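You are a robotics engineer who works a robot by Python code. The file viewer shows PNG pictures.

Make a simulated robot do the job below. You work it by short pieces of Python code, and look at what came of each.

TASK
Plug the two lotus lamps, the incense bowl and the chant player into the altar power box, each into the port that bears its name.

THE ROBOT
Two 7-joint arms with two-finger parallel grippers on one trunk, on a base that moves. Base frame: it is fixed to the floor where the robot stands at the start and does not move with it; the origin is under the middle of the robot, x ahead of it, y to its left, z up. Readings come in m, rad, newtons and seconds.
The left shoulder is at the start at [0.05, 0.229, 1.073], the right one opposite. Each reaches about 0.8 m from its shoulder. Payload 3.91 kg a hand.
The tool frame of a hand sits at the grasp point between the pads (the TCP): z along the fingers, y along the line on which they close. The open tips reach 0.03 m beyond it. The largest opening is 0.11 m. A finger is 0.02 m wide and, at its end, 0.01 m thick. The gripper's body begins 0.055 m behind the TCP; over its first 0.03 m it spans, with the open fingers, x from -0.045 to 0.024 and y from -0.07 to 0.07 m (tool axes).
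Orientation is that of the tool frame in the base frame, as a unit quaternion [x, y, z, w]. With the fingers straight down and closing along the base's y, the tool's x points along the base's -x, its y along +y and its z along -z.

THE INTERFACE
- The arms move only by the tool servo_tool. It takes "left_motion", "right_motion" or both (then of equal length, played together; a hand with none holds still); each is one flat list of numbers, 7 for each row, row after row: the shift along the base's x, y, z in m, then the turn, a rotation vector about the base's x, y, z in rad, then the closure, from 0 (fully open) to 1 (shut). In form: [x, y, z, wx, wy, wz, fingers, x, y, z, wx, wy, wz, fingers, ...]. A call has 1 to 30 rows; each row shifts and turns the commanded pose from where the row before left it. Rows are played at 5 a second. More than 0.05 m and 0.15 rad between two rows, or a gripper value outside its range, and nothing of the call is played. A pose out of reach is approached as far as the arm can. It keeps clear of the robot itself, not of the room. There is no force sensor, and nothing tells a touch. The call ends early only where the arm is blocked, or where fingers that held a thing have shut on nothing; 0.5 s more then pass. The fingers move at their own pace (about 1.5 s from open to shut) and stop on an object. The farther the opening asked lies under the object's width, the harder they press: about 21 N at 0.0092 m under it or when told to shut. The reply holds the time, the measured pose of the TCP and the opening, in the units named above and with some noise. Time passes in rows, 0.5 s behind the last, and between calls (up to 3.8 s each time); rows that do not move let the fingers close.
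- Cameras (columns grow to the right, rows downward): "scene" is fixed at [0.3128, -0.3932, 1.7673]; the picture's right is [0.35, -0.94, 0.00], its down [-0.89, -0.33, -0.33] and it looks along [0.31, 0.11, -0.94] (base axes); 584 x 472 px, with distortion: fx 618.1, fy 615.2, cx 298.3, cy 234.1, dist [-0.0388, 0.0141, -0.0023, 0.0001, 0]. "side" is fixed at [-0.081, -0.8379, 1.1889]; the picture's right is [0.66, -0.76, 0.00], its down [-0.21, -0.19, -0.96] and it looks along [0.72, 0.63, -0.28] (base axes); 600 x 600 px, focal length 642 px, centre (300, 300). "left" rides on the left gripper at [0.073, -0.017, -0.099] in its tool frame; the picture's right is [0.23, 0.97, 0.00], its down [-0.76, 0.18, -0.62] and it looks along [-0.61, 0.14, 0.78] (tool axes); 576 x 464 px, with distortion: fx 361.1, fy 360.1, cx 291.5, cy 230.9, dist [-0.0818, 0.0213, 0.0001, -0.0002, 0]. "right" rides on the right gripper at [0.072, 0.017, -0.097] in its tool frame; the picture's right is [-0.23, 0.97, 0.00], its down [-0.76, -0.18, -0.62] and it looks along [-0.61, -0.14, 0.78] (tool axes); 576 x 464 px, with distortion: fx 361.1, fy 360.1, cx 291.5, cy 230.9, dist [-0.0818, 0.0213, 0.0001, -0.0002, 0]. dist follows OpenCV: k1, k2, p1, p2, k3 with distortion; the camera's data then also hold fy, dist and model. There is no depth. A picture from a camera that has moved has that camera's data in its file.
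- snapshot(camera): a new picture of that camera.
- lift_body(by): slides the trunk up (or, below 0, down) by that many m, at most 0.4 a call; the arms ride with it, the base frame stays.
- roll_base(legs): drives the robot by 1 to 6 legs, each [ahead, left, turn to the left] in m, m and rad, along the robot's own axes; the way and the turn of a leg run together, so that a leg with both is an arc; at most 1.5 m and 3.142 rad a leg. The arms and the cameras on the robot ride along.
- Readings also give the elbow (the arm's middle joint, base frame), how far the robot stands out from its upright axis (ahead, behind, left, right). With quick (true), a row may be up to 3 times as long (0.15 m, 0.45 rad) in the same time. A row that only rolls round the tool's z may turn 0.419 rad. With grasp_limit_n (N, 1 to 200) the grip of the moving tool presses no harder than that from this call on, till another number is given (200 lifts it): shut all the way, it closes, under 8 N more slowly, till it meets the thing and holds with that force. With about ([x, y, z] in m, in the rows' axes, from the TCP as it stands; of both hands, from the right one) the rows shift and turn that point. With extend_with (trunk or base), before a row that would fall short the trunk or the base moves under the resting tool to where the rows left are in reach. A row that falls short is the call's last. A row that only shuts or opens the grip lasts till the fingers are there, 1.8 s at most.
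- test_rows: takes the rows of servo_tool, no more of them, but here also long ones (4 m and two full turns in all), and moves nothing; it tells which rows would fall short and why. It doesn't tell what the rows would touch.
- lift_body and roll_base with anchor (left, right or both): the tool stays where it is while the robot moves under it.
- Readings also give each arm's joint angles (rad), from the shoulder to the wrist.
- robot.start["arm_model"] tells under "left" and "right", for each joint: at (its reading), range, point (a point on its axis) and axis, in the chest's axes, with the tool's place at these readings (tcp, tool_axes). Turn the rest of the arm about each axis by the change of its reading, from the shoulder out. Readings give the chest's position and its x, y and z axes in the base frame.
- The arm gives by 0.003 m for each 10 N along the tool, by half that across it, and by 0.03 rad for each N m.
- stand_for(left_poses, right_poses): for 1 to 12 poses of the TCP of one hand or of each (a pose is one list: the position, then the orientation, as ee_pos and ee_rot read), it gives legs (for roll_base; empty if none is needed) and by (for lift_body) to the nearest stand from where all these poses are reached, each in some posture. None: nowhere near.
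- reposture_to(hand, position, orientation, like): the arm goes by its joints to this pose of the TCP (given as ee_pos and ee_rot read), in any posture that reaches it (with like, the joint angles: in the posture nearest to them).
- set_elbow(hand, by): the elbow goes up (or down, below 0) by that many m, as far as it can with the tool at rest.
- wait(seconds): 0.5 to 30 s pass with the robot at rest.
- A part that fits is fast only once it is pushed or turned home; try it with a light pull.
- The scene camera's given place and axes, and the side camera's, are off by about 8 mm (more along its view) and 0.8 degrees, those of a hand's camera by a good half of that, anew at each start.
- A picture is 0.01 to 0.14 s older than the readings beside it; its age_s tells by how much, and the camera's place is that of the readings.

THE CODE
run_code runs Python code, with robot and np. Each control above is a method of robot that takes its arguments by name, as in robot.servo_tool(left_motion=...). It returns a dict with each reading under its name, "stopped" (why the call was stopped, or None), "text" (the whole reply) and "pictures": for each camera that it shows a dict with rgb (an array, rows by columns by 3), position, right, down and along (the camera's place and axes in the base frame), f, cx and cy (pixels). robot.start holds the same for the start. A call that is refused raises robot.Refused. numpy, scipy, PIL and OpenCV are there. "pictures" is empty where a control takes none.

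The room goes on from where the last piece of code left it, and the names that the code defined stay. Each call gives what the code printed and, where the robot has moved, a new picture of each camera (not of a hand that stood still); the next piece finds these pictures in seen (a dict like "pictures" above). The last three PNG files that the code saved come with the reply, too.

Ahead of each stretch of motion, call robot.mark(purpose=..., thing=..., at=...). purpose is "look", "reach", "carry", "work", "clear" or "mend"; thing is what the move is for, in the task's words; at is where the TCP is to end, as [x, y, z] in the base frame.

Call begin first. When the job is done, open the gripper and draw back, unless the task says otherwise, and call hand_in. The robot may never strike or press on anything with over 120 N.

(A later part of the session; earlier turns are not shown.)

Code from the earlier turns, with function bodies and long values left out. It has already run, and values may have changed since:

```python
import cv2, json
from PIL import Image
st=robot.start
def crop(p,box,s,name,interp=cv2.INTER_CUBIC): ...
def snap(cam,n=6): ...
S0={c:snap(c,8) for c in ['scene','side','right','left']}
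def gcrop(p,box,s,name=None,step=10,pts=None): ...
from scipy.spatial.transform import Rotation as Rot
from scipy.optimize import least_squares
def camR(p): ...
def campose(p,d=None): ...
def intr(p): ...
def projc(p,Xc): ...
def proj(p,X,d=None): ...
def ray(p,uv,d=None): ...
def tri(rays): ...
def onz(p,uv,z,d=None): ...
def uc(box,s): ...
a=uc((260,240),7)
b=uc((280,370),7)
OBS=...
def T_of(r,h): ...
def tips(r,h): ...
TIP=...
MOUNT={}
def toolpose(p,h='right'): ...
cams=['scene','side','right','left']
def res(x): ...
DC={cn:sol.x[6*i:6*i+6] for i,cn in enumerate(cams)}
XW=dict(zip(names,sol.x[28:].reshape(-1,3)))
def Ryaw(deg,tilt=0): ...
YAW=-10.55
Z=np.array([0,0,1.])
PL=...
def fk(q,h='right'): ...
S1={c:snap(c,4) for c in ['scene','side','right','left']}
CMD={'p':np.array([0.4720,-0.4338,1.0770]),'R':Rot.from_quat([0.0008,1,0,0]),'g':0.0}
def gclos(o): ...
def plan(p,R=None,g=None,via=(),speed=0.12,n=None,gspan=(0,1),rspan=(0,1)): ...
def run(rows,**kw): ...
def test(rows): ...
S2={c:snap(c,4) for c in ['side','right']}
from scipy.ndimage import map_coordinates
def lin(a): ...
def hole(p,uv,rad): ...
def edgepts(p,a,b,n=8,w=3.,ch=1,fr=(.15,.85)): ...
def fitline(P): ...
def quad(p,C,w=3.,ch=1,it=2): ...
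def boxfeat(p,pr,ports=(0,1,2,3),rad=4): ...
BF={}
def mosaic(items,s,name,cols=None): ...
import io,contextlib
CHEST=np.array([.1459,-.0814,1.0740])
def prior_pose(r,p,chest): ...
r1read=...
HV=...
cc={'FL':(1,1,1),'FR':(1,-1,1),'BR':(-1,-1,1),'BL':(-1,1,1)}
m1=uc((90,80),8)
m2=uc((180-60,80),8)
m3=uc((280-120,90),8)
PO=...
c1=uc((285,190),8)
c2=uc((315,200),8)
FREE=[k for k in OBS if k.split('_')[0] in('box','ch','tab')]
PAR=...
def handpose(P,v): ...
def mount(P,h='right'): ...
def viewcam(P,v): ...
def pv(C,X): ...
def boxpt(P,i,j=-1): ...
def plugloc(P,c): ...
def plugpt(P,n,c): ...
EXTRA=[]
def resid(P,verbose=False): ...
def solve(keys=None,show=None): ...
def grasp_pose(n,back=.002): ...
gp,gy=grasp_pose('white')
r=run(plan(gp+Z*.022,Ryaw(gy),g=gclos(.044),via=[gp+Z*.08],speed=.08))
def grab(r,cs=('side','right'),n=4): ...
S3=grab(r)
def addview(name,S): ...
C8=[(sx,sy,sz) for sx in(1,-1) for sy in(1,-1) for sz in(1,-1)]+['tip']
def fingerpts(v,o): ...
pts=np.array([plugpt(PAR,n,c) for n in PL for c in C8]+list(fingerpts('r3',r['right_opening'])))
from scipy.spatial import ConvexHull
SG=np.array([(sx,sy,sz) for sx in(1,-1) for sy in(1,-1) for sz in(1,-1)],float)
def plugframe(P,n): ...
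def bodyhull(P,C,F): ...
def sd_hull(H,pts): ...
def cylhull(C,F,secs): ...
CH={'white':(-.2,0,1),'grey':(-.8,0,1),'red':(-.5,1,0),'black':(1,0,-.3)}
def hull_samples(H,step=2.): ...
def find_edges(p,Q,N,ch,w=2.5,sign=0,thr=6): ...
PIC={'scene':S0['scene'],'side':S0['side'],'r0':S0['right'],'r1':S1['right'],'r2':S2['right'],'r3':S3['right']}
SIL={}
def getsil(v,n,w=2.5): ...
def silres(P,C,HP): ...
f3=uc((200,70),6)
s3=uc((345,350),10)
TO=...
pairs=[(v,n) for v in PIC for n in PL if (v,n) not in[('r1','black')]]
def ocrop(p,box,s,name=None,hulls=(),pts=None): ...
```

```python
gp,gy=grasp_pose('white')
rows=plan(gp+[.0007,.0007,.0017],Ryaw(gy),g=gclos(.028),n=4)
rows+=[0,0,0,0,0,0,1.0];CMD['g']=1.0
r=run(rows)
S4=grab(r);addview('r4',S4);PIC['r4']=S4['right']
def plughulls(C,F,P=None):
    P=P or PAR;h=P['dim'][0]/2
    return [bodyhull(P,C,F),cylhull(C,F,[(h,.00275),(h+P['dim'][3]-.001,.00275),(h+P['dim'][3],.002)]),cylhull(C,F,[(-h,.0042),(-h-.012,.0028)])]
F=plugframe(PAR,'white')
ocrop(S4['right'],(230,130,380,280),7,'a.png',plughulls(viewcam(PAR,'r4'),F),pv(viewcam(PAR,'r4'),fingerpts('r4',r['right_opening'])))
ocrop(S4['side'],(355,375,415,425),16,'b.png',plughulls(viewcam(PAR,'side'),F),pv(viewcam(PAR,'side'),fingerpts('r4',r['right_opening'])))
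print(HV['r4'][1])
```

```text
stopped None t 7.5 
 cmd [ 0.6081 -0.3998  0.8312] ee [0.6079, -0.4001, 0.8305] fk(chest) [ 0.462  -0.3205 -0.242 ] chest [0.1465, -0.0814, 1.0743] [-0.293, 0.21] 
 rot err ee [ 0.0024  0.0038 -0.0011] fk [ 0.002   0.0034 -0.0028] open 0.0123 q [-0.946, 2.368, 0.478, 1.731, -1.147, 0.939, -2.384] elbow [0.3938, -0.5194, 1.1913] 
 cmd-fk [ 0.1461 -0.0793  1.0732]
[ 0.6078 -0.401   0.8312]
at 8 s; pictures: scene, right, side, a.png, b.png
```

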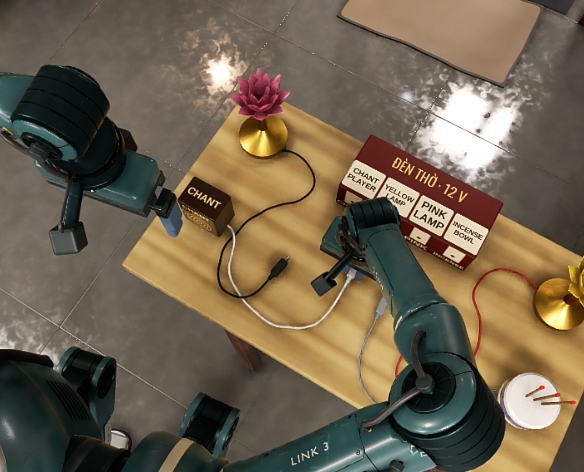

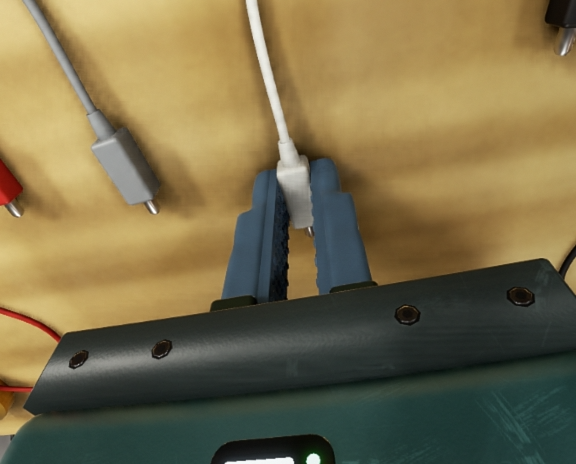

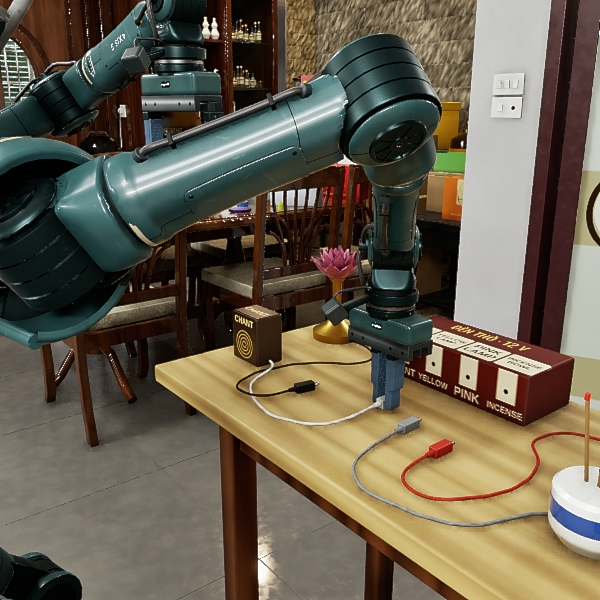

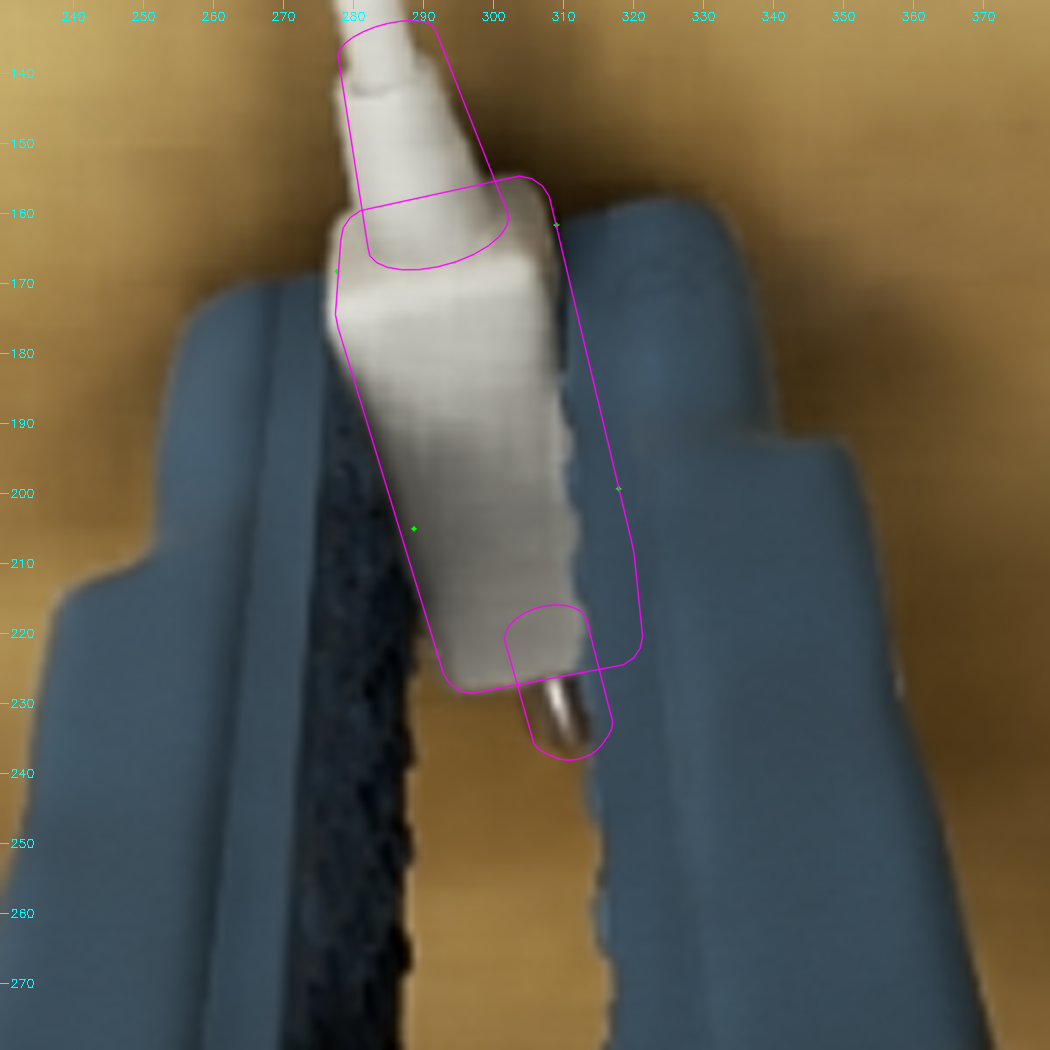

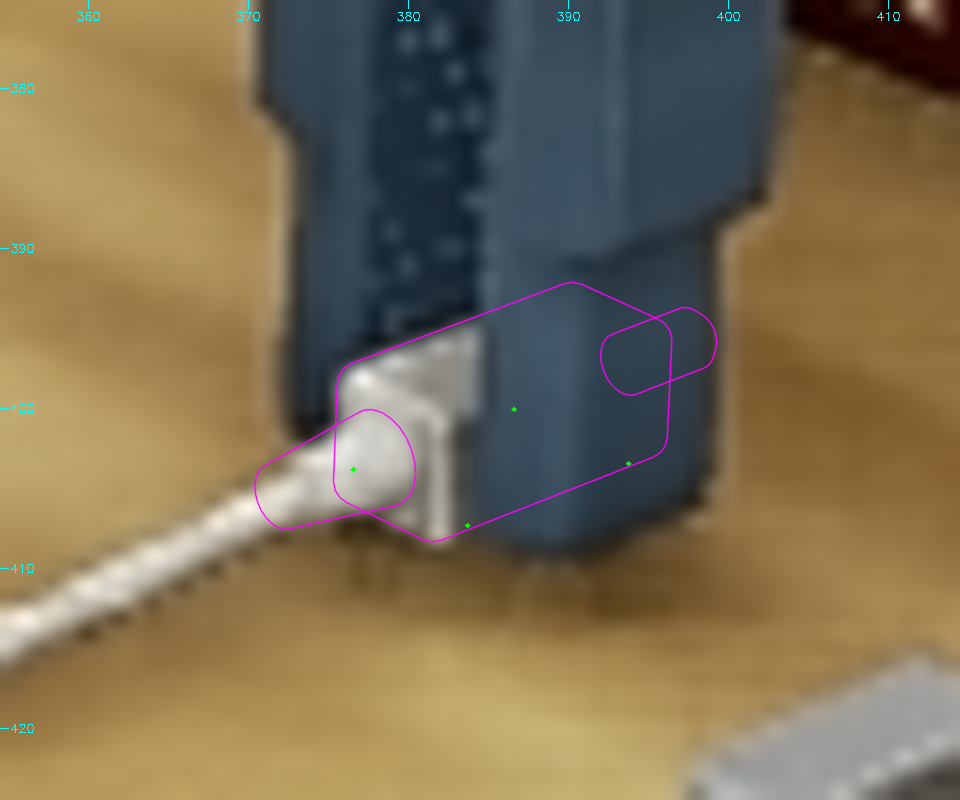

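```python
for n in('grey','red','black'): getsil('r4',n,3)
solve(show=['v_r4','tz','box','c_right'])
FL=np.diag([-1.,1,-1])
def inhand(v,n):
    Rt,tt=handpose(PAR,v);F=plugframe(PAR,n)
    rv=Rot.from_matrix(FL@Rt.T@F[0]).as_rotvec()
    return np.r_[Rt.T@(F[1]-tt),rv[1],rv[2]]
def heldframe(HPv,h):
    Rt,tt=HPv;return Rt@FL@Rot.from_rotvec([0,h[3],h[4]]).as_matrix(),tt+Rt@h[:3]
H0=inhand('r4','white');print(H0*1000)
def toolcam(): return (S0['right'],*mount(PAR))
I0=(np.eye(3),np.zeros(3))
def heldedges(p,h,n,w=2.5):
    C=toolcam();F=heldframe(I0,h);Hs=plughulls(C,F);Q,N=hull_samples(Hs[0],1.5)
    m=(sd_hull(Hs[1],Q)>1.)&(sd_hull(Hs[2],Q)>1.5)&((Q[:,0]<305)|(Q[:,1]<160))
    onfinger=(Q[:,1]>167)&(Q[:,0]<291)
    ch2={'white':(1,0,0),'grey':(1,0,0),'red':(1,0,-.5),'black':(-1,0,1)}[n]
    return np.vstack([find_edges(p,Q[m&~onfinger],N[m&~onfinger],CH[n],w,sign=-1 if n in('white','grey') else 1,thr=4),find_edges(p,Q[m&onfinger],N[m&onfinger],ch2,w,sign=1 if n=='black' else -1,thr=3)])
def fitheld(p,h0,n,sig=(.0005,.0007,.0001,.002,.01)):
    h=h0.copy()
    for w in(3,2):
        E=heldedges(p,h,n,w)
        s=least_squares(lambda x:np.r_[sd_hull(bodyhull(PAR,toolcam(),heldframe(I0,x)),E)/.4,(x-h0)/np.array(sig)],h,x_scale=.001,loss='soft_l1');h=s.x
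    print('held',(h*1000).round(2),len(E),np.sqrt(np.mean(s.fun**2)).round(2));return h,E
H1,E=fitheld(S4['right'],H0,'white')
ocrop(S4['right'],(250,135,350,255),8,'a.png',plughulls(toolcam(),heldframe(I0,H1)),E)
def port_pose(i,h,gap):
    yaw=PAR['box'][3];Rp=Rot.from_euler('z',yaw).as_matrix()
    Rt=Rp@(FL@Rot.from_rotvec([0,h[3],h[4]]).as_matrix()).T
    cen=boxpt(PAR,i)-Rp[:,0]*(gap+PAR['dim'][0]/2+PAR['dim'][3])
    return cen-Rt@h[:3],Rot.from_matrix(Rt)
pp,Rp=port_pose(0,H1,.007);print(pp,(Rp*CMD['R'].inv()).as_rotvec())
```

```text
{'cam': 0.79, 'fing': 0.67, 'view': 0.4, 'box_side': 0.68, 'box_scene': 0.35, 'box_r1': 0.76, 'box_r2': 0.61, 'plug': 0.46, 'tips': 0.63, 'free': 0.4, 'tz': 0.81, 'x0': 0.44}
c_right [ -1.7   -0.72 -12.53   0.52  -8.76   4.18] +- [0.28 0.7  0.89 1.76 1.58 1.5 ]
box [ 690.6  -451.61  838.57 -185.8    60.13   14.35  -15.37   28.92   -0.44] +- [0.57 0.39 1.11 1.98 0.11 0.04 0.16 0.16 0.14]
tz [799.29] +- [1.07]
v_r4 [ 0.   -0.12  0.21  0.65  0.16 -0.1 ] +- [0.33 0.29 0.33 1.3  1.88 1.13]
[-1.5784  0.5586 25.6297 -4.4252  2.5302]
held [-1.63  0.1  25.6  -4.98 15.9 ] 60 1.21
[ 0.6746 -0.3569  0.8642] [ 0.0009  0.0049 -0.0166]
at 8 s; pictures: a.png
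```

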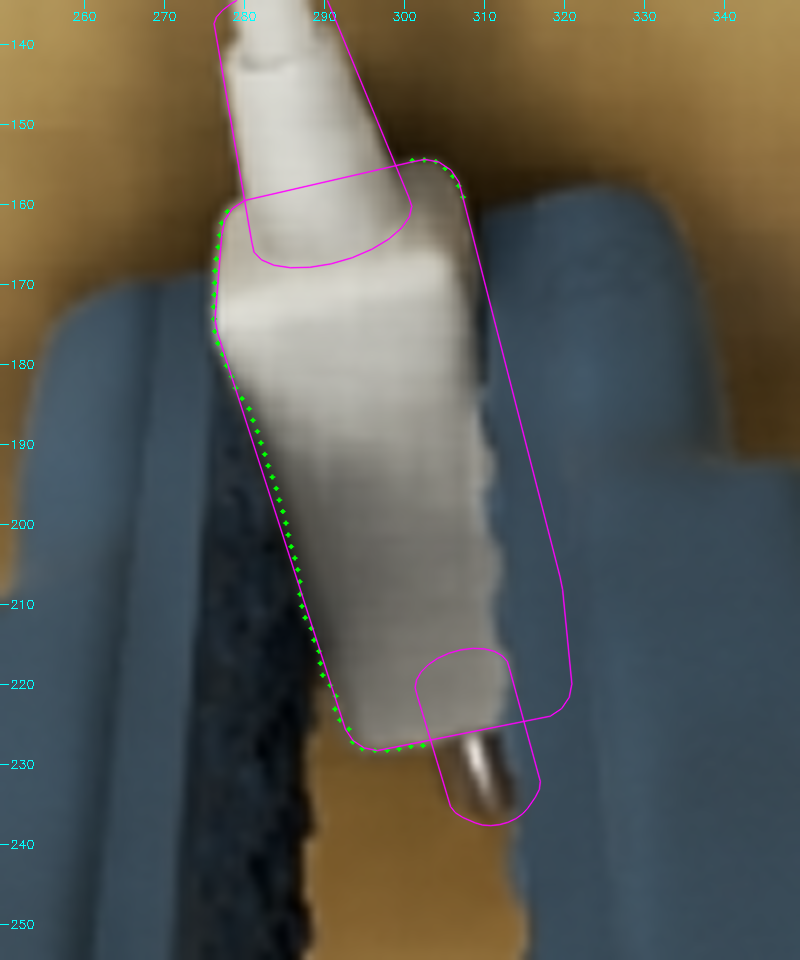

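```python
_he=heldedges
def heldedges(p,h,n,w=2.5):
    E=_he(p,h,n,w); C=toolcam();F=heldframe(I0,h)
    yb=pv(C,F[0]@np.array([-.0135,-.006,.006])+F[1])[1];yf=pv(C,F[0]@np.array([.011,-.006,.006])+F[1])[1]
    return E[(E[:,1]<yb)|(E[:,1]>yf)]
H0[1]=0;H0[4]=0
H1,E=fitheld(S4['right'],H0,'white',sig=(.0005,.0004,.0001,.002,.005))
pp,Rp=port_pose(0,H1,.007)
robot.mark(purpose="carry",thing="chant player's plug",at=[float(v) for v in pp])
BY=np.degrees(PAR['box'][3]);U=np.array([np.cos(PAR['box'][3]),np.sin(PAR['box'][3]),0]);V=np.array([-U[1],U[0],0])
rows=plan(pp,Ryaw(BY),via=[CMD['p']+Z*.035,pp-U*.04],speed=.06)
r=run(rows)
S5=grab(r);addview('r5',S5);PIC['r5']=S5['right']
def boxpts(): return np.array([boxpt(PAR,i,j) for i in range(4) for j in range(-1,4)])
def showheld(S,v,h,i):
    F=heldframe(handpose(PAR,v),h);C=viewcam(PAR,v);Cs=viewcam(PAR,'side')
    ocrop(S['right'],(230,130,380,290),6,'a.png',plughulls(C,F),pv(C,boxpts()))
    u=pv(Cs,boxpt(PAR,i)).round().astype(int)
    ocrop(S['side'],(u[0]-42,u[1]-22,u[0]+18,u[1]+28),16,'b.png',plughulls(Cs,F),pv(Cs,boxpts()))
showheld(S5,'r5',H1,0)
```

```text
held [-1.62 -0.05 25.6  -4.56 11.18] 26 0.62
stopped None t 9.8 
 cmd [ 0.6746 -0.3568  0.8642] ee [0.676, -0.3573, 0.8637] fk(chest) [ 0.5295 -0.276  -0.209 ] chest [0.1466, -0.0813, 1.0746] [-0.293, 0.21] 
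 rot err ee [ 0.0024  0.0038 -0.0004] fk [ 0.0038  0.0026 -0.003 ] open 0.0122 q [-1.065, 2.539, 0.66, 1.452, -1.019, 1.08, -2.44] elbow [0.4327, -0.4775, 1.1877] 
 cmd-fk [ 0.1452 -0.0807  1.0732]
at 10 s; pictures: scene, right, side, a.png, b.png
```

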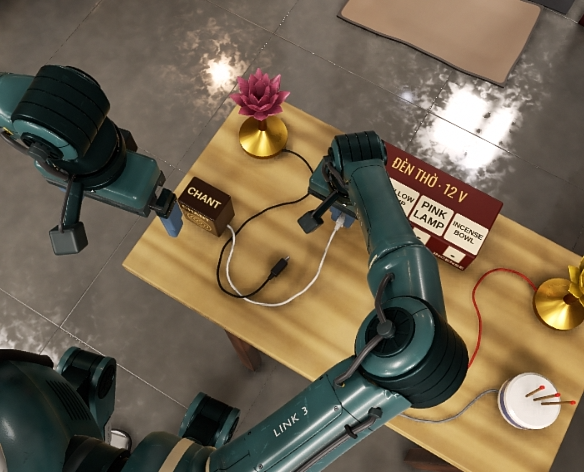

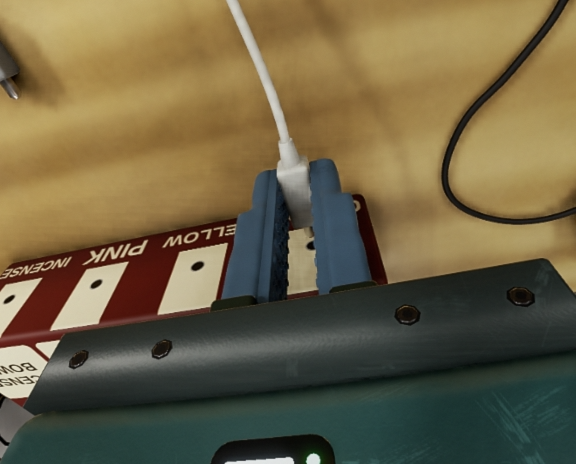

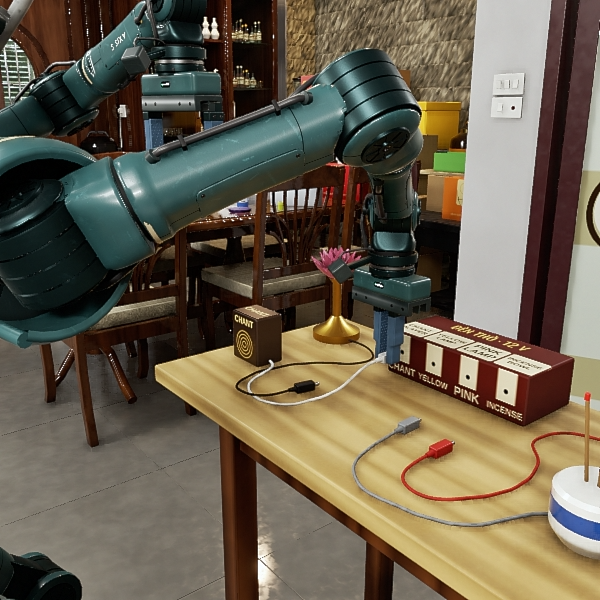

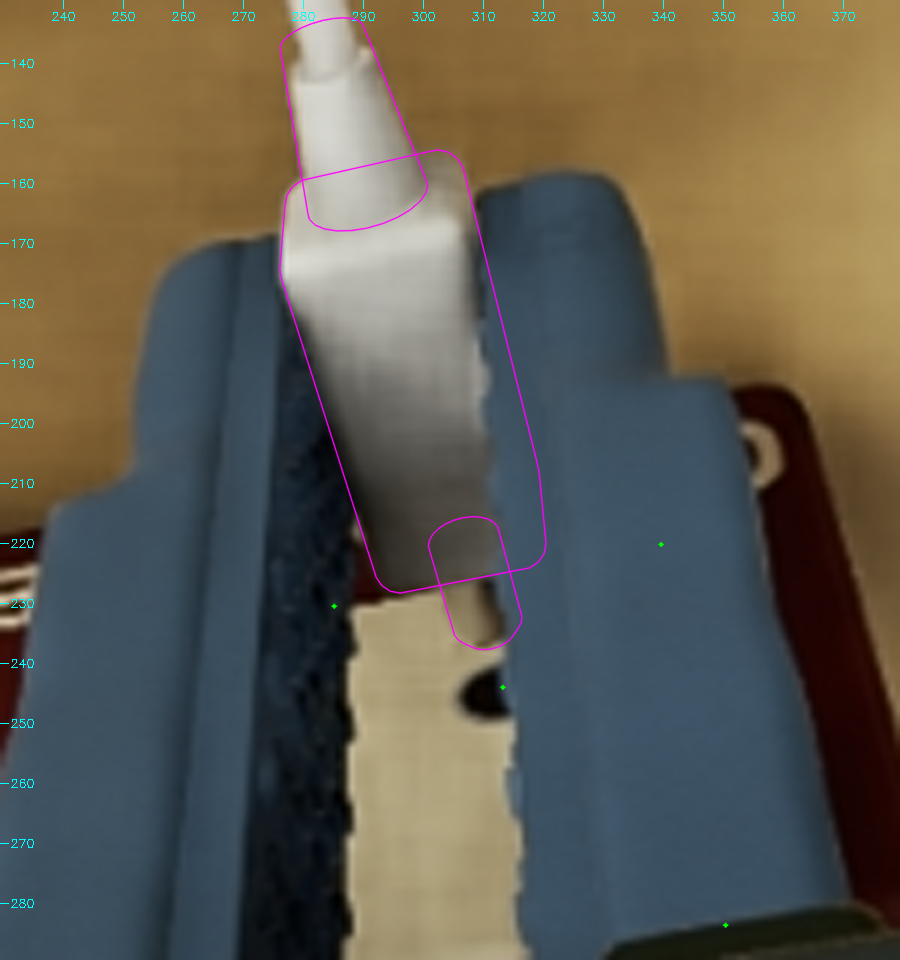

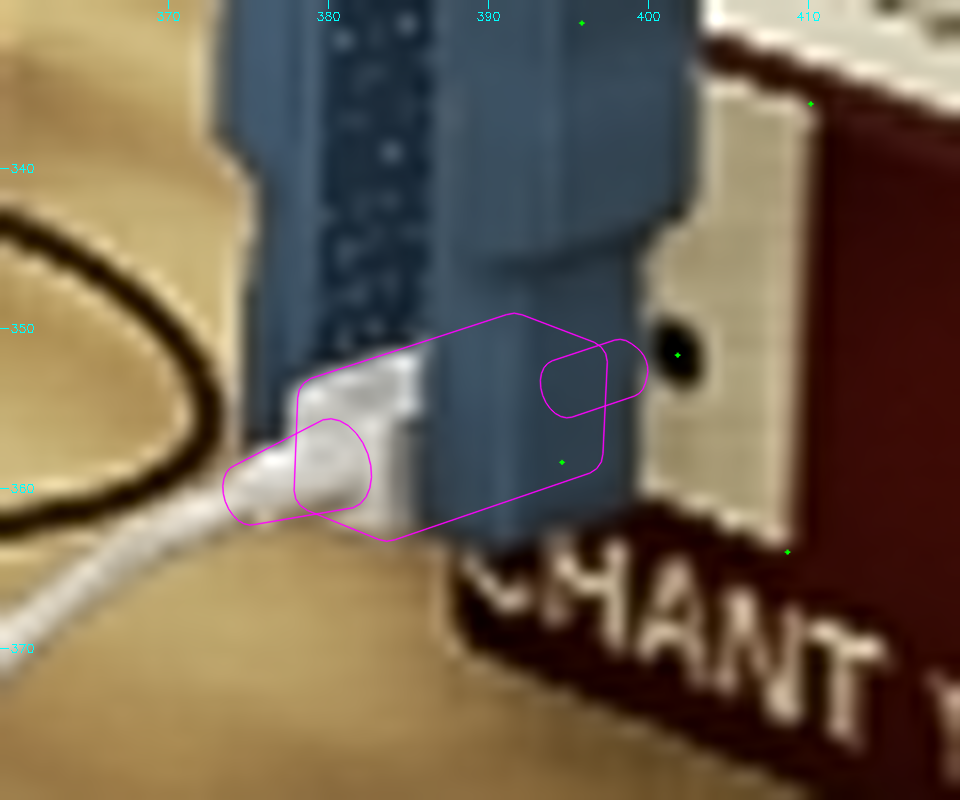

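```python
def gripmask():
    m=np.zeros((464,576),np.uint8)
    cv2.fillPoly(m,[np.array([(20,412),(62,330),(210,308),(210,298),(222,296),(237,213),(250,208),(253,172),(276,165),(276,135),(292,132),(305,152),(333,156),(342,190),(353,192),(373,280),(380,282),(545,256),(576,290),(576,464),(0,464),(0,440)],np.int32)],1)
    cv2.fillPoly(m,[np.array([(289,229),(302,228),(304,238),(315,238),(317,292),(289,296)],np.int32)],0)
    return m
GM=gripmask();GMd=cv2.dilate(GM,np.ones((7,7),np.uint8));GMs=cv2.dilate(GM,np.ones((5,5),np.uint8))
BE={};HE={};PAR['hr']=np.array([.0033])
def holehull(P,C,i):
    th=np.arange(40)*np.pi/20;w=P['box'][3];v=np.array([-np.sin(w),np.cos(w),0])
    return ConvexHull(pv(C,boxpt(P,i)+P['hr'][0]*(np.cos(th)[:,None]*v+np.sin(th)[:,None]*Z)))
def undist(p,pts):
    K,D=intr(p);return cv2.undistortPoints(np.asarray(pts,float)[None],K,D,P=K).reshape(-1,2)
def pvu(C,X):
    Xc=(np.asarray(X)-C[2])@C[1];K,_=intr(C[0]);return Xc[:,:2]/Xc[:,2:]*np.diag(K)[:2]+K[:2,2]
def getbox(v,holes=(0,1,2,3),w=3,mask=None,extra_mask=None):
    C=viewcam(PAR,v);p=PIC[v]
    def ok(Q,M):
        M=M if mask is None else mask
        if extra_mask is not None: M=M|extra_mask
        q=Q.round().astype(int);m=(q[:,0]>5)&(q[:,0]<570)&(q[:,1]>5)&(q[:,1]<458)
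        m[m]=M[q[m,1],q[m,0]]==0;return m
    for i in range(4):
        Qs=[];Ns=[];cen=pv(C,boxpt(PAR,i))
        for j in range(4):
            A,B=boxpt(PAR,i,j),boxpt(PAR,i,(j+1)%4);Q=pv(C,A+np.linspace(.1,.9,7)[:,None]*(B-A));d=Q[-1]-Q[0];n=np.array([-d[1],d[0]])/np.linalg.norm(d)
            if n@(Q[3]-cen)<0:n=-n
            Qs.append(Q);Ns.append(np.repeat(n[None],len(Q),0))
        Q=np.vstack(Qs);N=np.vstack(Ns);m=ok(Q,GMd)
        E=find_edges(p,Q[m],N[m],(0,1,0),w,-1,25)
        BE.pop((v,i),None);HE.pop((v,i),None)
        if len(E): BE[(v,i)]=(E,undist(p,E))
        if i in holes:
            Q,N=hull_samples(holehull(PAR,C,i),1.5);m=ok(Q,GMs);E=find_edges(p,Q[m],N[m],(0,1,0),min(w,2.5),1,20)
            if len(E): HE[(v,i)]=E
PAR['eb']=np.zeros(2)
def boxres(P,C,HP):
    return np.concatenate([(sd_hull(ConvexHull(pvu(C[v],[boxpt(P,i,j) for j in range(4)])),E[1])-P['eb'][0]*1000)/.3 for (v,i),E in BE.items()]+[sd_hull(holehull(P,C[v],i),E)/.3 for (v,i),E in HE.items()]+[P['eb']/.0003])
EXTRA[:]=[silres,boxres]
getbox('r5',w=3.5);solve(['v_r5','hr']);getbox('r5',w=2)
solve(show=['v_r5','v_r4','tz','box','c_right','hr','eb','dim'])
H0=inhand('r4','white');H0[1]=0;H0[4]=0
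H1,E=fitheld(S4['right'],H0,'white',sig=(.0005,.0004,.0001,.002,.005))
def tiperr(v,h,i):
    F=heldframe(handpose(PAR,v),h);tip=F[0]@plugloc(PAR,'tip')+F[1];d=tip-boxpt(PAR,i);ax=F[0][:,0]
    w=PAR['box'][3];u=np.array([np.cos(w),np.sin(w),0]);vv=np.array([-u[1],u[0],0])
    e=np.array([d@u,d@vv,d[2]]);print('tip-hole (u,v,z) mm',(e*1000).round(2),'axis dev (v,z)',round(ax@vv,4),round(ax[2],4));return e
tiperr('r5',H1,0)
print(handpose(PAR,'r5')[1]-CMD['p'])
C=viewcam(PAR,'r5')
ocrop(PIC['r5'],(0,200,340,350),4,'a.png',[holehull(PAR,C,i) for i in range(4)],np.vstack([e[0] for k,e in BE.items()]+list(HE.values())))
mosaic([(S4['right'],(265,130,325,255)),(S5['right'],(265,130,325,255))],9,'b.png')
```

```text
{'cam': 0.79, 'fing': 0.67, 'view': 0.42, 'box_side': 0.68, 'box_scene': 0.35, 'box_r1': 0.76, 'box_r2': 0.61, 'plug': 0.46, 'tips': 0.63, 'free': 0.4, 'tz': 0.81, 'x0': 0.44, 'x1': 0.45}
v_r5 [-0.13  0.33 -0.14  0.01  2.25  0.06] +- [0.15 0.09 0.2  0.98 1.71 0.75]
hr [3.29] +- [0.03]
{'cam': 0.79, 'fing': 0.67, 'view': 0.38, 'box_side': 0.69, 'box_scene': 0.37, 'box_r1': 0.78, 'box_r2': 0.58, 'plug': 0.46, 'tips': 0.63, 'free': 0.4, 'tz': 0.78, 'x0': 0.44, 'x1': 0.37}
c_right [ -1.65  -0.75 -12.55   0.32  -9.08   4.36] +- [0.26 0.69 0.89 1.56 1.41 1.43]
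box [ 690.59 -451.73  838.61 -186.13   60.13   14.35  -15.26   28.98   -0.34] +- [0.51 0.35 1.08 1.84 0.1  0.04 0.1  0.11 0.05]
tz [799.34] +- [1.06]
dim [29.64 12.85 12.93  9.46] +- [0.11 0.06 0.15 0.31]
v_r4 [ 0.06 -0.21  0.25  0.7   0.13 -0.16] +- [0.27 0.26 0.29 1.27 1.87 1.08]
v_r5 [-0.1   0.23 -0.09 -0.08  0.54  0.05] +- [0.33 0.31 0.32 1.29 1.66 1.21]
hr [3.27] +- [0.03]
eb [-0.11  0.  ] +- [0.06 0.3 ]
held [-1.61 -0.05 25.59 -4.53 11.02] 26 0.61
tip-hole (u,v,z) mm [-6.32  0.51  0.2 ] axis dev (v,z) 0.0094 0.0005
[ 0.0008 -0.0001  0.0002]
at 10 s; pictures: a.png, b.png
```

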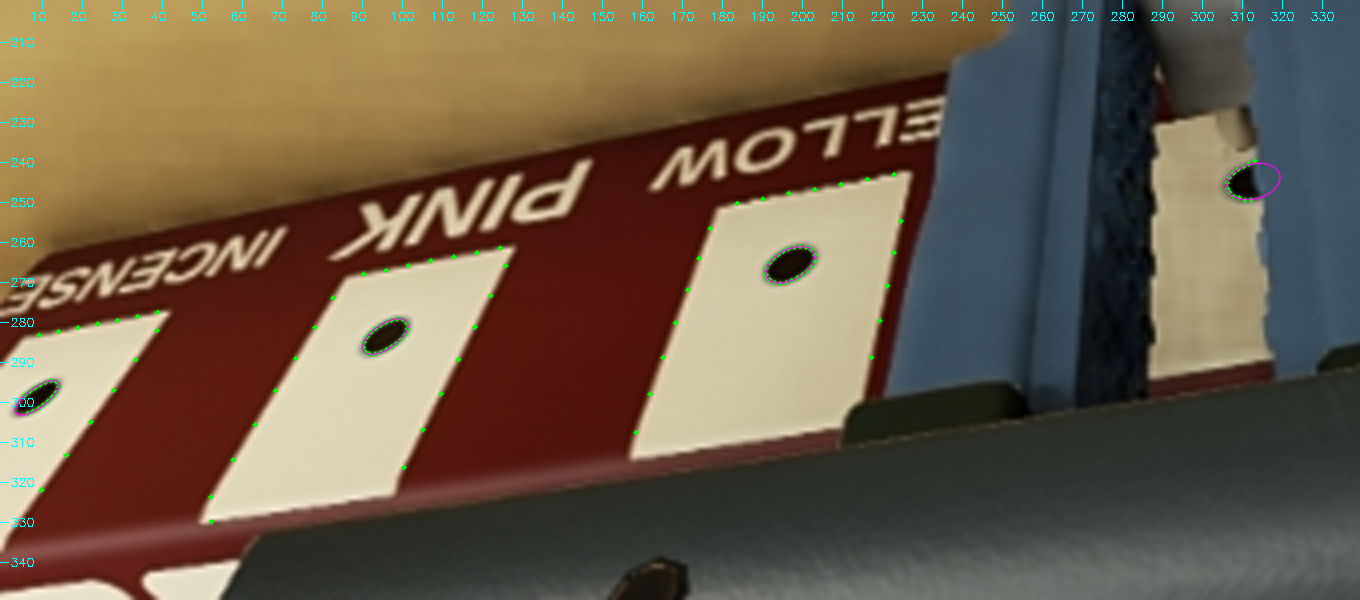

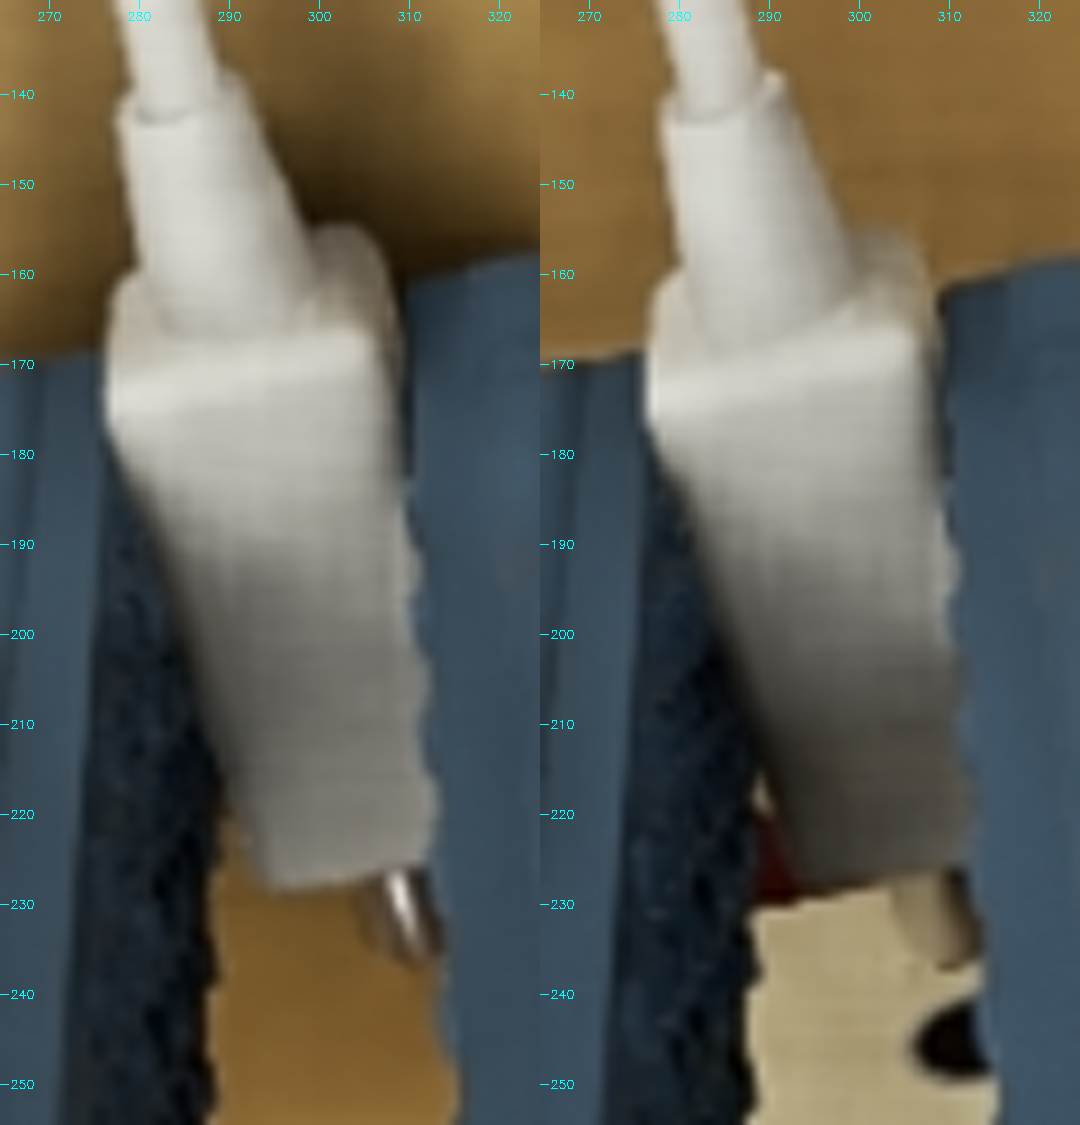

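```python
seat=CMD['p']+U*(.0063+.0095)-V*.0004-Z*.0002
robot.mark(purpose="work",thing="chant player's plug into the CHANT port",at=[float(v) for v in seat])
rows=plan(seat-U*.0055,via=[seat-U*.014],n=5)
r=run(rows)
def quickview(name,S,h,i,n,holes=None,extra_mask=None,sig=(.002,.0004,.0002,.004,.005)):
    addview(name,S);PIC[name]=S['right']
    holes=[k for k in range(4) if k!=i and k not in DONE] if holes is None else holes
    for w in(4,2):
        getbox(name,holes,w,extra_mask=extra_mask)
        def f(x):
            P={**PAR,'v_'+name:x};C=viewcam(P,name)
            return np.concatenate([(sd_hull(ConvexHull(pvu(C,[boxpt(P,k,j) for j in range(4)])),E[1])-P['eb'][0]*1000)/.3 for (v,k),E in BE.items() if v==name]+[sd_hull(holehull(P,C,k),E)/.3 for (v,k),E in HE.items() if v==name]+[x/np.array([.001]*3+[.002]*3)])
        s=least_squares(f,PAR['v_'+name],x_scale=.001,loss='soft_l1');PAR['v_'+name]=s.x
    print('view corr',(s.x*1000).round(2),'rms',np.sqrt(np.mean(s.fun**2)).round(2),len(s.fun));d=handpose(PAR,name)[1]-S['cmd']['p'];print('actual-cmd uvz',(np.array([d@U,d@V,d[2]])*1000).round(2))
    pts=[e[0] for k,e in BE.items() if k[0]==name]+[e for k,e in HE.items() if k[0]==name]
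    for D_ in(BE,HE):
        for k in [k for k in D_ if k[0]==name]: D_.pop(k)
    h2,E=fitheld(S['right'],h,n,sig);e=tiperr(name,h,i);e2=tiperr(name,h2,i)
    showheld(S,name,h,i);gcrop(S['right'],(0,130,576,350),2,'c.png',step=50,pts=np.vstack(pts+[E]))
    return e,h2,e2
DONE=[]
S6=grab(r);quickview('r6',S6,H1,0,'white')
```

```text
stopped None t 11.1 
 cmd [ 0.6847 -0.3591  0.864 ] ee [0.6828, -0.3585, 0.8634] fk(chest) [ 0.5377 -0.2778 -0.2092] chest [0.1463, -0.0813, 1.0746] [-0.293, 0.21] 
 rot err ee [ 0.0025  0.0058 -0.0004] fk [ 0.0039  0.0064 -0.0006] open 0.0122 q [-1.086, 2.553, 0.67, 1.403, -1.004, 1.096, -2.47] elbow [0.4392, -0.4722, 1.1806] 
 cmd-fk [ 0.147  -0.0813  1.0732]
view corr [0.3  0.09 0.09 0.32 0.17 0.54] rms 0.3 119
actual-cmd uvz [-1.4   0.29  0.32]
held [-1.71 -0.1  26.67 -2.35 10.62] 26 1.71
tip-hole (u,v,z) mm [1.68 0.37 0.02] axis dev (v,z) 0.0114 -0.0025
tip-hole (u,v,z) mm [ 1.78  0.31 -1.11] axis dev (v,z) 0.011 -0.0047
at 11 s; pictures: scene, right, side, a.png, b.png, c.png
```

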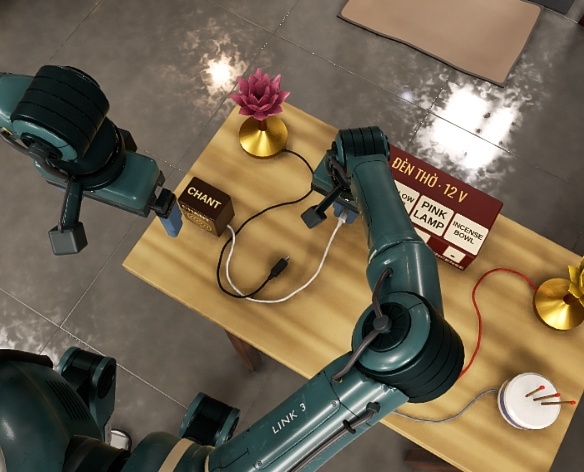

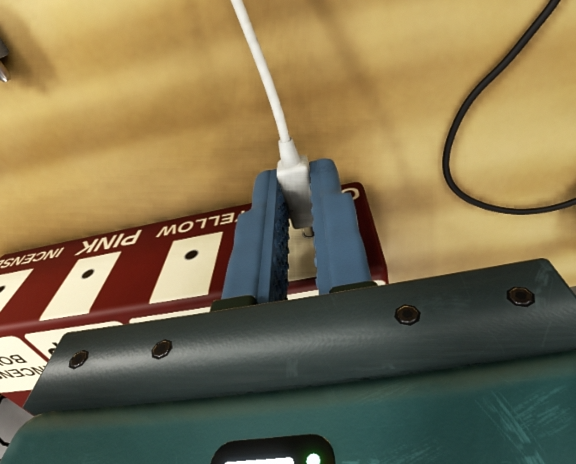

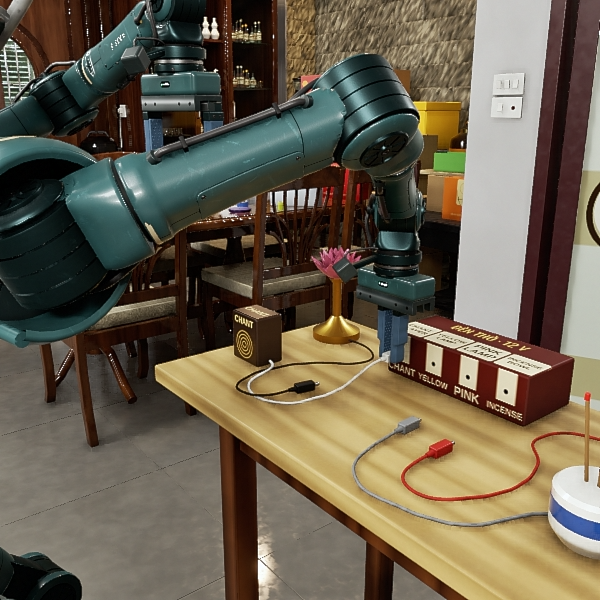

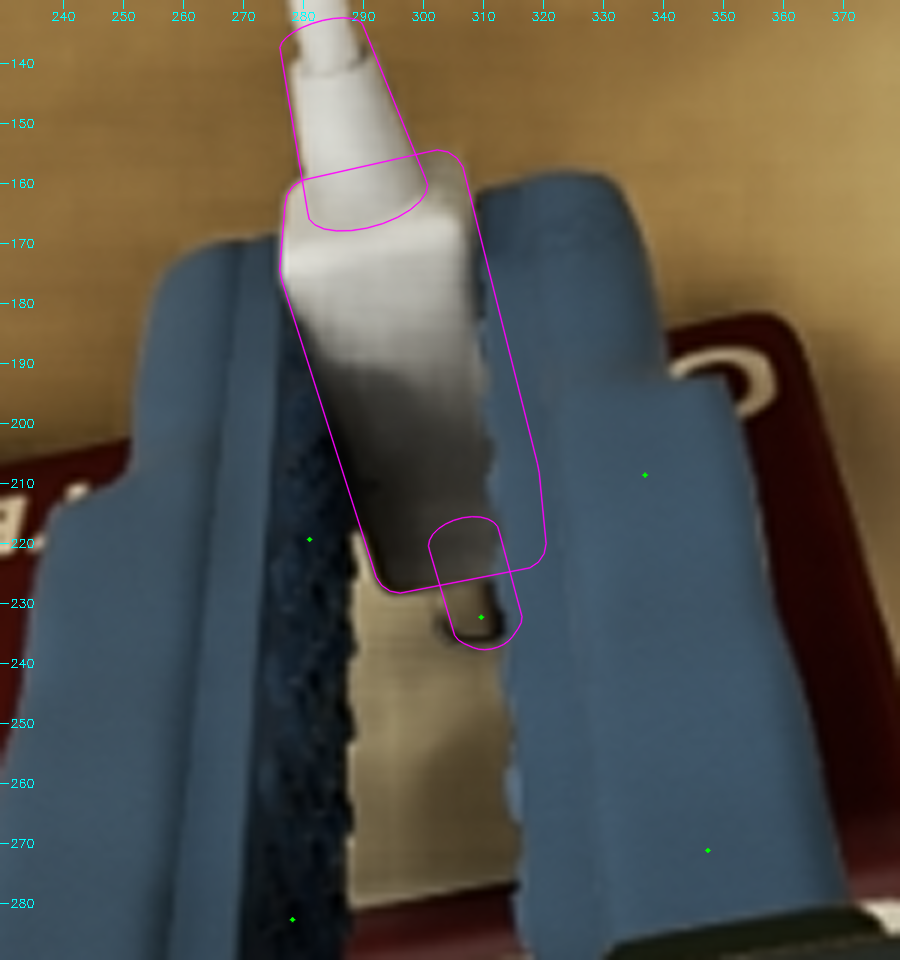

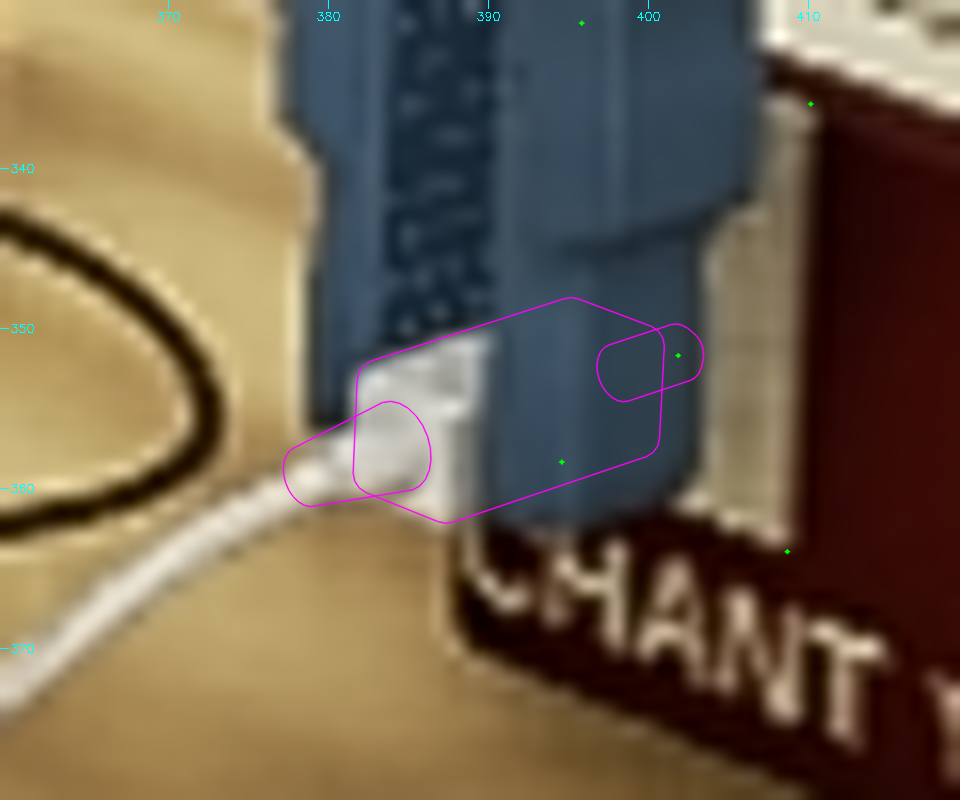

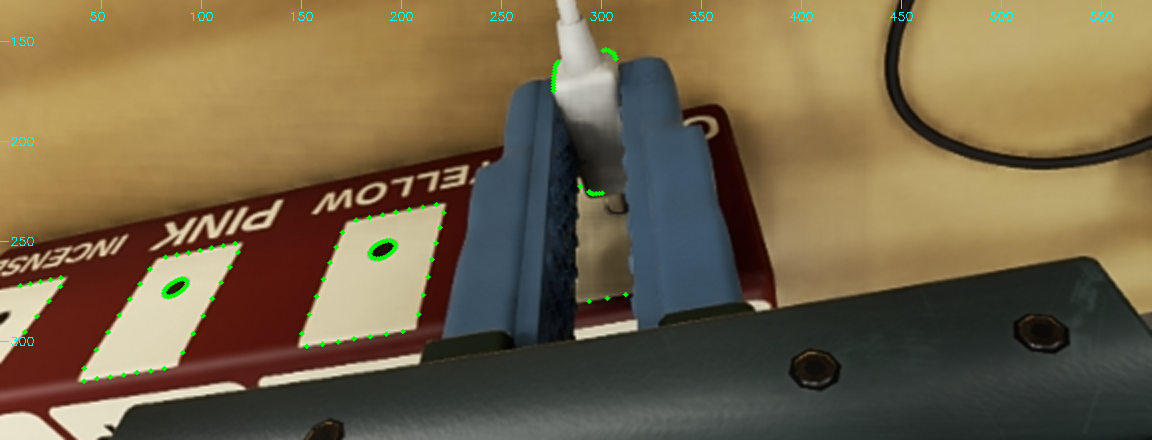

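```python
def enh(p,g=.6,k=1.2): return np.clip(255*k*(p['rgb']/255.)**g,0,255)
def shift(pa,pb,box):
    x0,y0,x1,y1=box
    def hp(p):
        g=p['rgb'].astype(np.float32).mean(2);g=np.log(g+10);return cv2.GaussianBlur(g,(0,0),.7)-cv2.GaussianBlur(g,(0,0),2.5)
    A=hp(pa);B=hp(pb);yy,xx=np.mgrid[y0:y1,x0:x1];a_=A[y0:y1,x0:x1].ravel()
    s=least_squares(lambda x:map_coordinates(B,[yy.ravel()+x[1],xx.ravel()+x[0]],order=3)*x[2]-a_,[0.01,0.01,1],diff_step=1e-3)
    return s.x[:2].round(2)
for A_,B_ in((S4,S5),(S5,S6)):
    print([shift(A_['right'],B_['right'],bx) for bx in[(280,139,288,147),(279,163,303,177),(240,205,256,220),(318,153,336,168)]])
mosaic([(enh(S5['right']),(285,210,325,255)),(enh(S6['right']),(285,210,325,255))],16,'a.png')
print(S6['r']['text'])
```

```text
[array([ 0.54, -0.19]), array([-0.15,  0.02]), array([ 3.57, -1.65]), array([1.38, 3.22])]
[array([-0.05, -0.5 ]), array([-0.06, -0.51]), array([ 2.25, -3.43]), array([-0.06, -0.05])]
clock: 11.1
left_ee_pos: [0.4951, -0.1345, 1.1292]
left_ee_rot: [-0.001, 1.0, 0.0, 0.0]
left_opening: 0.1101
left_joint angles: [1.953, 0.031, -1.192, 1.471, -1.197, 1.97, -1.55]
left_elbow: [0.4787, 0.1376, 1.1955]
right_ee_pos: [0.6828, -0.3585, 0.8634]
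right_ee_rot: [0.093, 0.996, 0.001, -0.003]
right_opening: 0.0122
right_joint angles: [-1.086, 2.553, 0.67, 1.403, -1.004, 1.096, -2.47]
right_elbow: [0.4392, -0.4722, 1.1806]
right joints allow a turn about the tool's z of: [5.411, -0.524]
trunk travel left (down, up): [-0.293, 0.21]
robot x, y, heading: [0.1488, -0.0804, 0.001]
stands out: [0.586, 0.295, 0.295, 0.464]
chest position: [0.1463, -0.0813, 1.0746]
chest axes: [[1.0, 0.0, 0.0003], [0.0, 1.0, -0.0001], [-0.0003, 0.0001, 1.0]]
at 11 s; pictures: a.png
```

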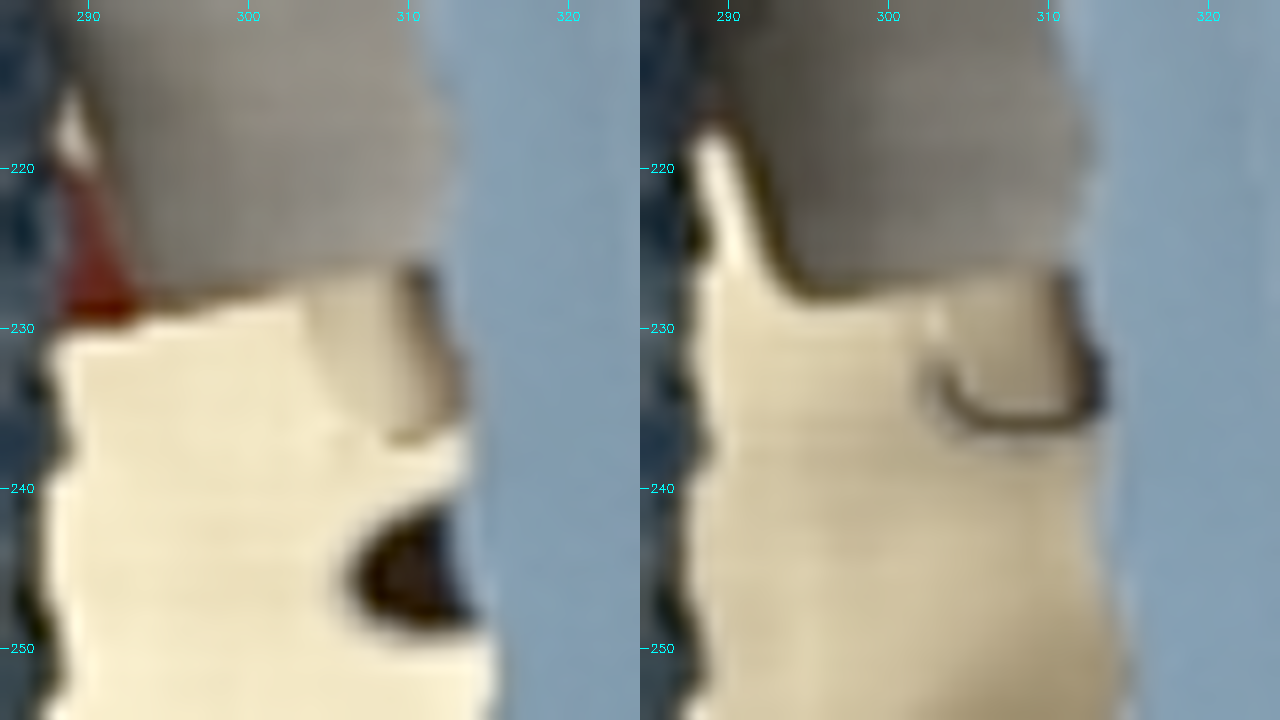

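```python
g=S6['right']['rgb'][...,1]
print('    ',np.arange(299,316))
for y in range(225,241): print(y,g[y,299:316].round().astype(int))
g=S5['right']['rgb'][...,1]
for y in range(225,252): print(y,g[y,299:316].round().astype(int))
h=H1.copy();h[0]+=.00027
C=viewcam(PAR,'r6');F=heldframe(handpose(PAR,'r6'),h)
A=ocrop(enh(S5['right']),(295,220,320,252),24,None,[plughulls(toolcam(),heldframe(I0,H1))[1],holehull(PAR,viewcam(PAR,'r5'),0)])
B=ocrop(enh(S6['right']),(295,220,320,252),24,None,[cylhull(C,F,[(.0148,.00275),(.0148+.008,.00275)]),holehull(PAR,C,0)])
Image.fromarray(np.hstack([A,B])).save('a.png')
ims=[]
for v,n,bx in(('r4','grey',(135,190,170,225)),('r4','red',(0,190,35,225)),('r4','black',(541,22,576,57)),('r3','grey',(150,165,185,200)),('r3','white',(295,190,330,225)),('r5','grey',(0,70,35,105))):
    ims.append(ocrop(PIC[v],bx,13,None,plughulls(viewcam(PAR,v),plugframe(PAR,n))[:2]))
Image.fromarray(np.vstack([np.hstack(ims[:3]),np.hstack(ims[3:])])).save('b.png')
```

```text
[299 300 301 302 303 304 305 306 307 308 309 310 311 312 313 314 315]
225 [42 48 52 54 57 58 60 62 64 68 72 73 78 89 92 89 87]
226 [43 48 51 54 56 58 60 60 62 66 65 62 62 78 92 89 88]
227 [39 44 48 51 59 65 73 78 77 74 64 47 33 56 90 87 87]
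228 [62 75 82 84 90 85 89 93 90 80 67 45 28 51 90 87 86]
229 [122 116 110 107 117  94  92  91  88  80  67  48  29  44  84  86  87]
230 [128 126 112 108 122  98  89  88  84  77  68  49  31  36  73  86  86]
231 [120 119 106  96  97  92  87  84  82  76  68  53  34  22  52  82  88]
232 [120 118 108  85  74  75  85  78  76  73  68  57  38  18  23  66  86]
233 [114 112 106  73  57  50  84  75  72  70  68  60  40  20  19  66  87]
234 [111 108 100  72  58  35  70  72  70  70  68  61  43  21  16  61  85]
235 [109 105 100  80  71  41  36  52  65  68  66  62  42  16  20  61  83]
236 [103  98  98  92  76  66  42  28  30  28  28  27  26  32  56  82  84]
237 [103 100  98  96  91  74  68  72  70  61  63  65  70  68  76  90  84]
238 [100  98  97  96  95  92  89  83  80  73  72  78  86  84  83  90  82]
239 [102 100 100  98  97  94  92  92  90  88  87  88  89  86  85  92  82]
240 [107 106 106 104 103 100  98  96  92  89  89  92  92  92  90  92  80]
225 [58 62 63 68 70 73 73 74 78 80 83 84 86 88 90 87 86]
226 [57 60 62 66 69 71 71 72 76 79 74 58 57 74 90 87 86]
227 [47 52 56 66 77 82 88 92 98 96 72 39 28 56 88 87 85]
228 [ 50  58  75  96 106  99 108 112 116 108  79  49  32  53  88  86  85]
229 [134 143 148 149 140 108 110 115 118 111  84  56  37  50  83  84  85]
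230 [156 156 154 151 148 116 114 118 120 114  91  63  44  49  78  85  84]
231 [158 156 156 153 147 128 120 121 122 116 100  75  54  47  68  82  86]
232 [158 156 157 156 153 140 126 126 126 121 108  86  63  51  50  72  85]
233 [158 158 159 157 158 150 135 131 129 126 113  96  74  57  50  72  84]
234 [158 157 159 157 158 156 144 134 130 128 117 101  81  61  50  70  83]
235 [156 158 158 156 159 160 154 142 133 130 119 103  84  63  52  70  82]
236 [159 160 161 156 161 164 164 153 143 134 118 100  83  74  80  87  82]
237 [160 162 161 160 163 164 154 144 147 148 103  86  96 128 130  98  80]
238 [157 161 159 157 159 162 156 146 150 156 152 154 155 161 144 102  80]
239 [157 158 158 156 158 158 154 149 152 154 154 158 160 157 138 100  80]
240 [155 157 156 155 156 156 154 155 155 156 154 150 140 122 101  89  79]
241 [158 159 158 158 158 158 158 159 157 147 135 106  71  56  72  90  81]
242 [154 155 156 156 157 158 159 156 140 114  65  38  16  20  62  92  83]
243 [152 154 155 155 157 160 159 144 110  54  13   6   4  14  58  91  84]
244 [155 157 158 158 161 162 150 125  61  13   5   7   4  13  56  89  88]
245 [152 152 152 152 154 155 137  92  31   2   6   7   7  12  46  83  90]
246 [151 151 151 152 153 151 129  79  23   2   6   6   6   8  32  75  97]
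247 [152 152 152 150 153 151 133 103  44   6   3   4   5   6  19  61  96]
248 [156 156 156 154 157 159 147 122  84  36  22  11   5   7  11  38  82]
249 [158 158 157 156 159 162 159 144 123  99  84  58  44  49  58  79 102]
250 [158 160 160 159 160 161 160 158 156 146 127 116 118 124 132 144 139]
251 [160 162 162 161 162 163 162 162 163 164 163 166 170 171 174 176 152]
at 11 s; pictures: a.png, b.png
```

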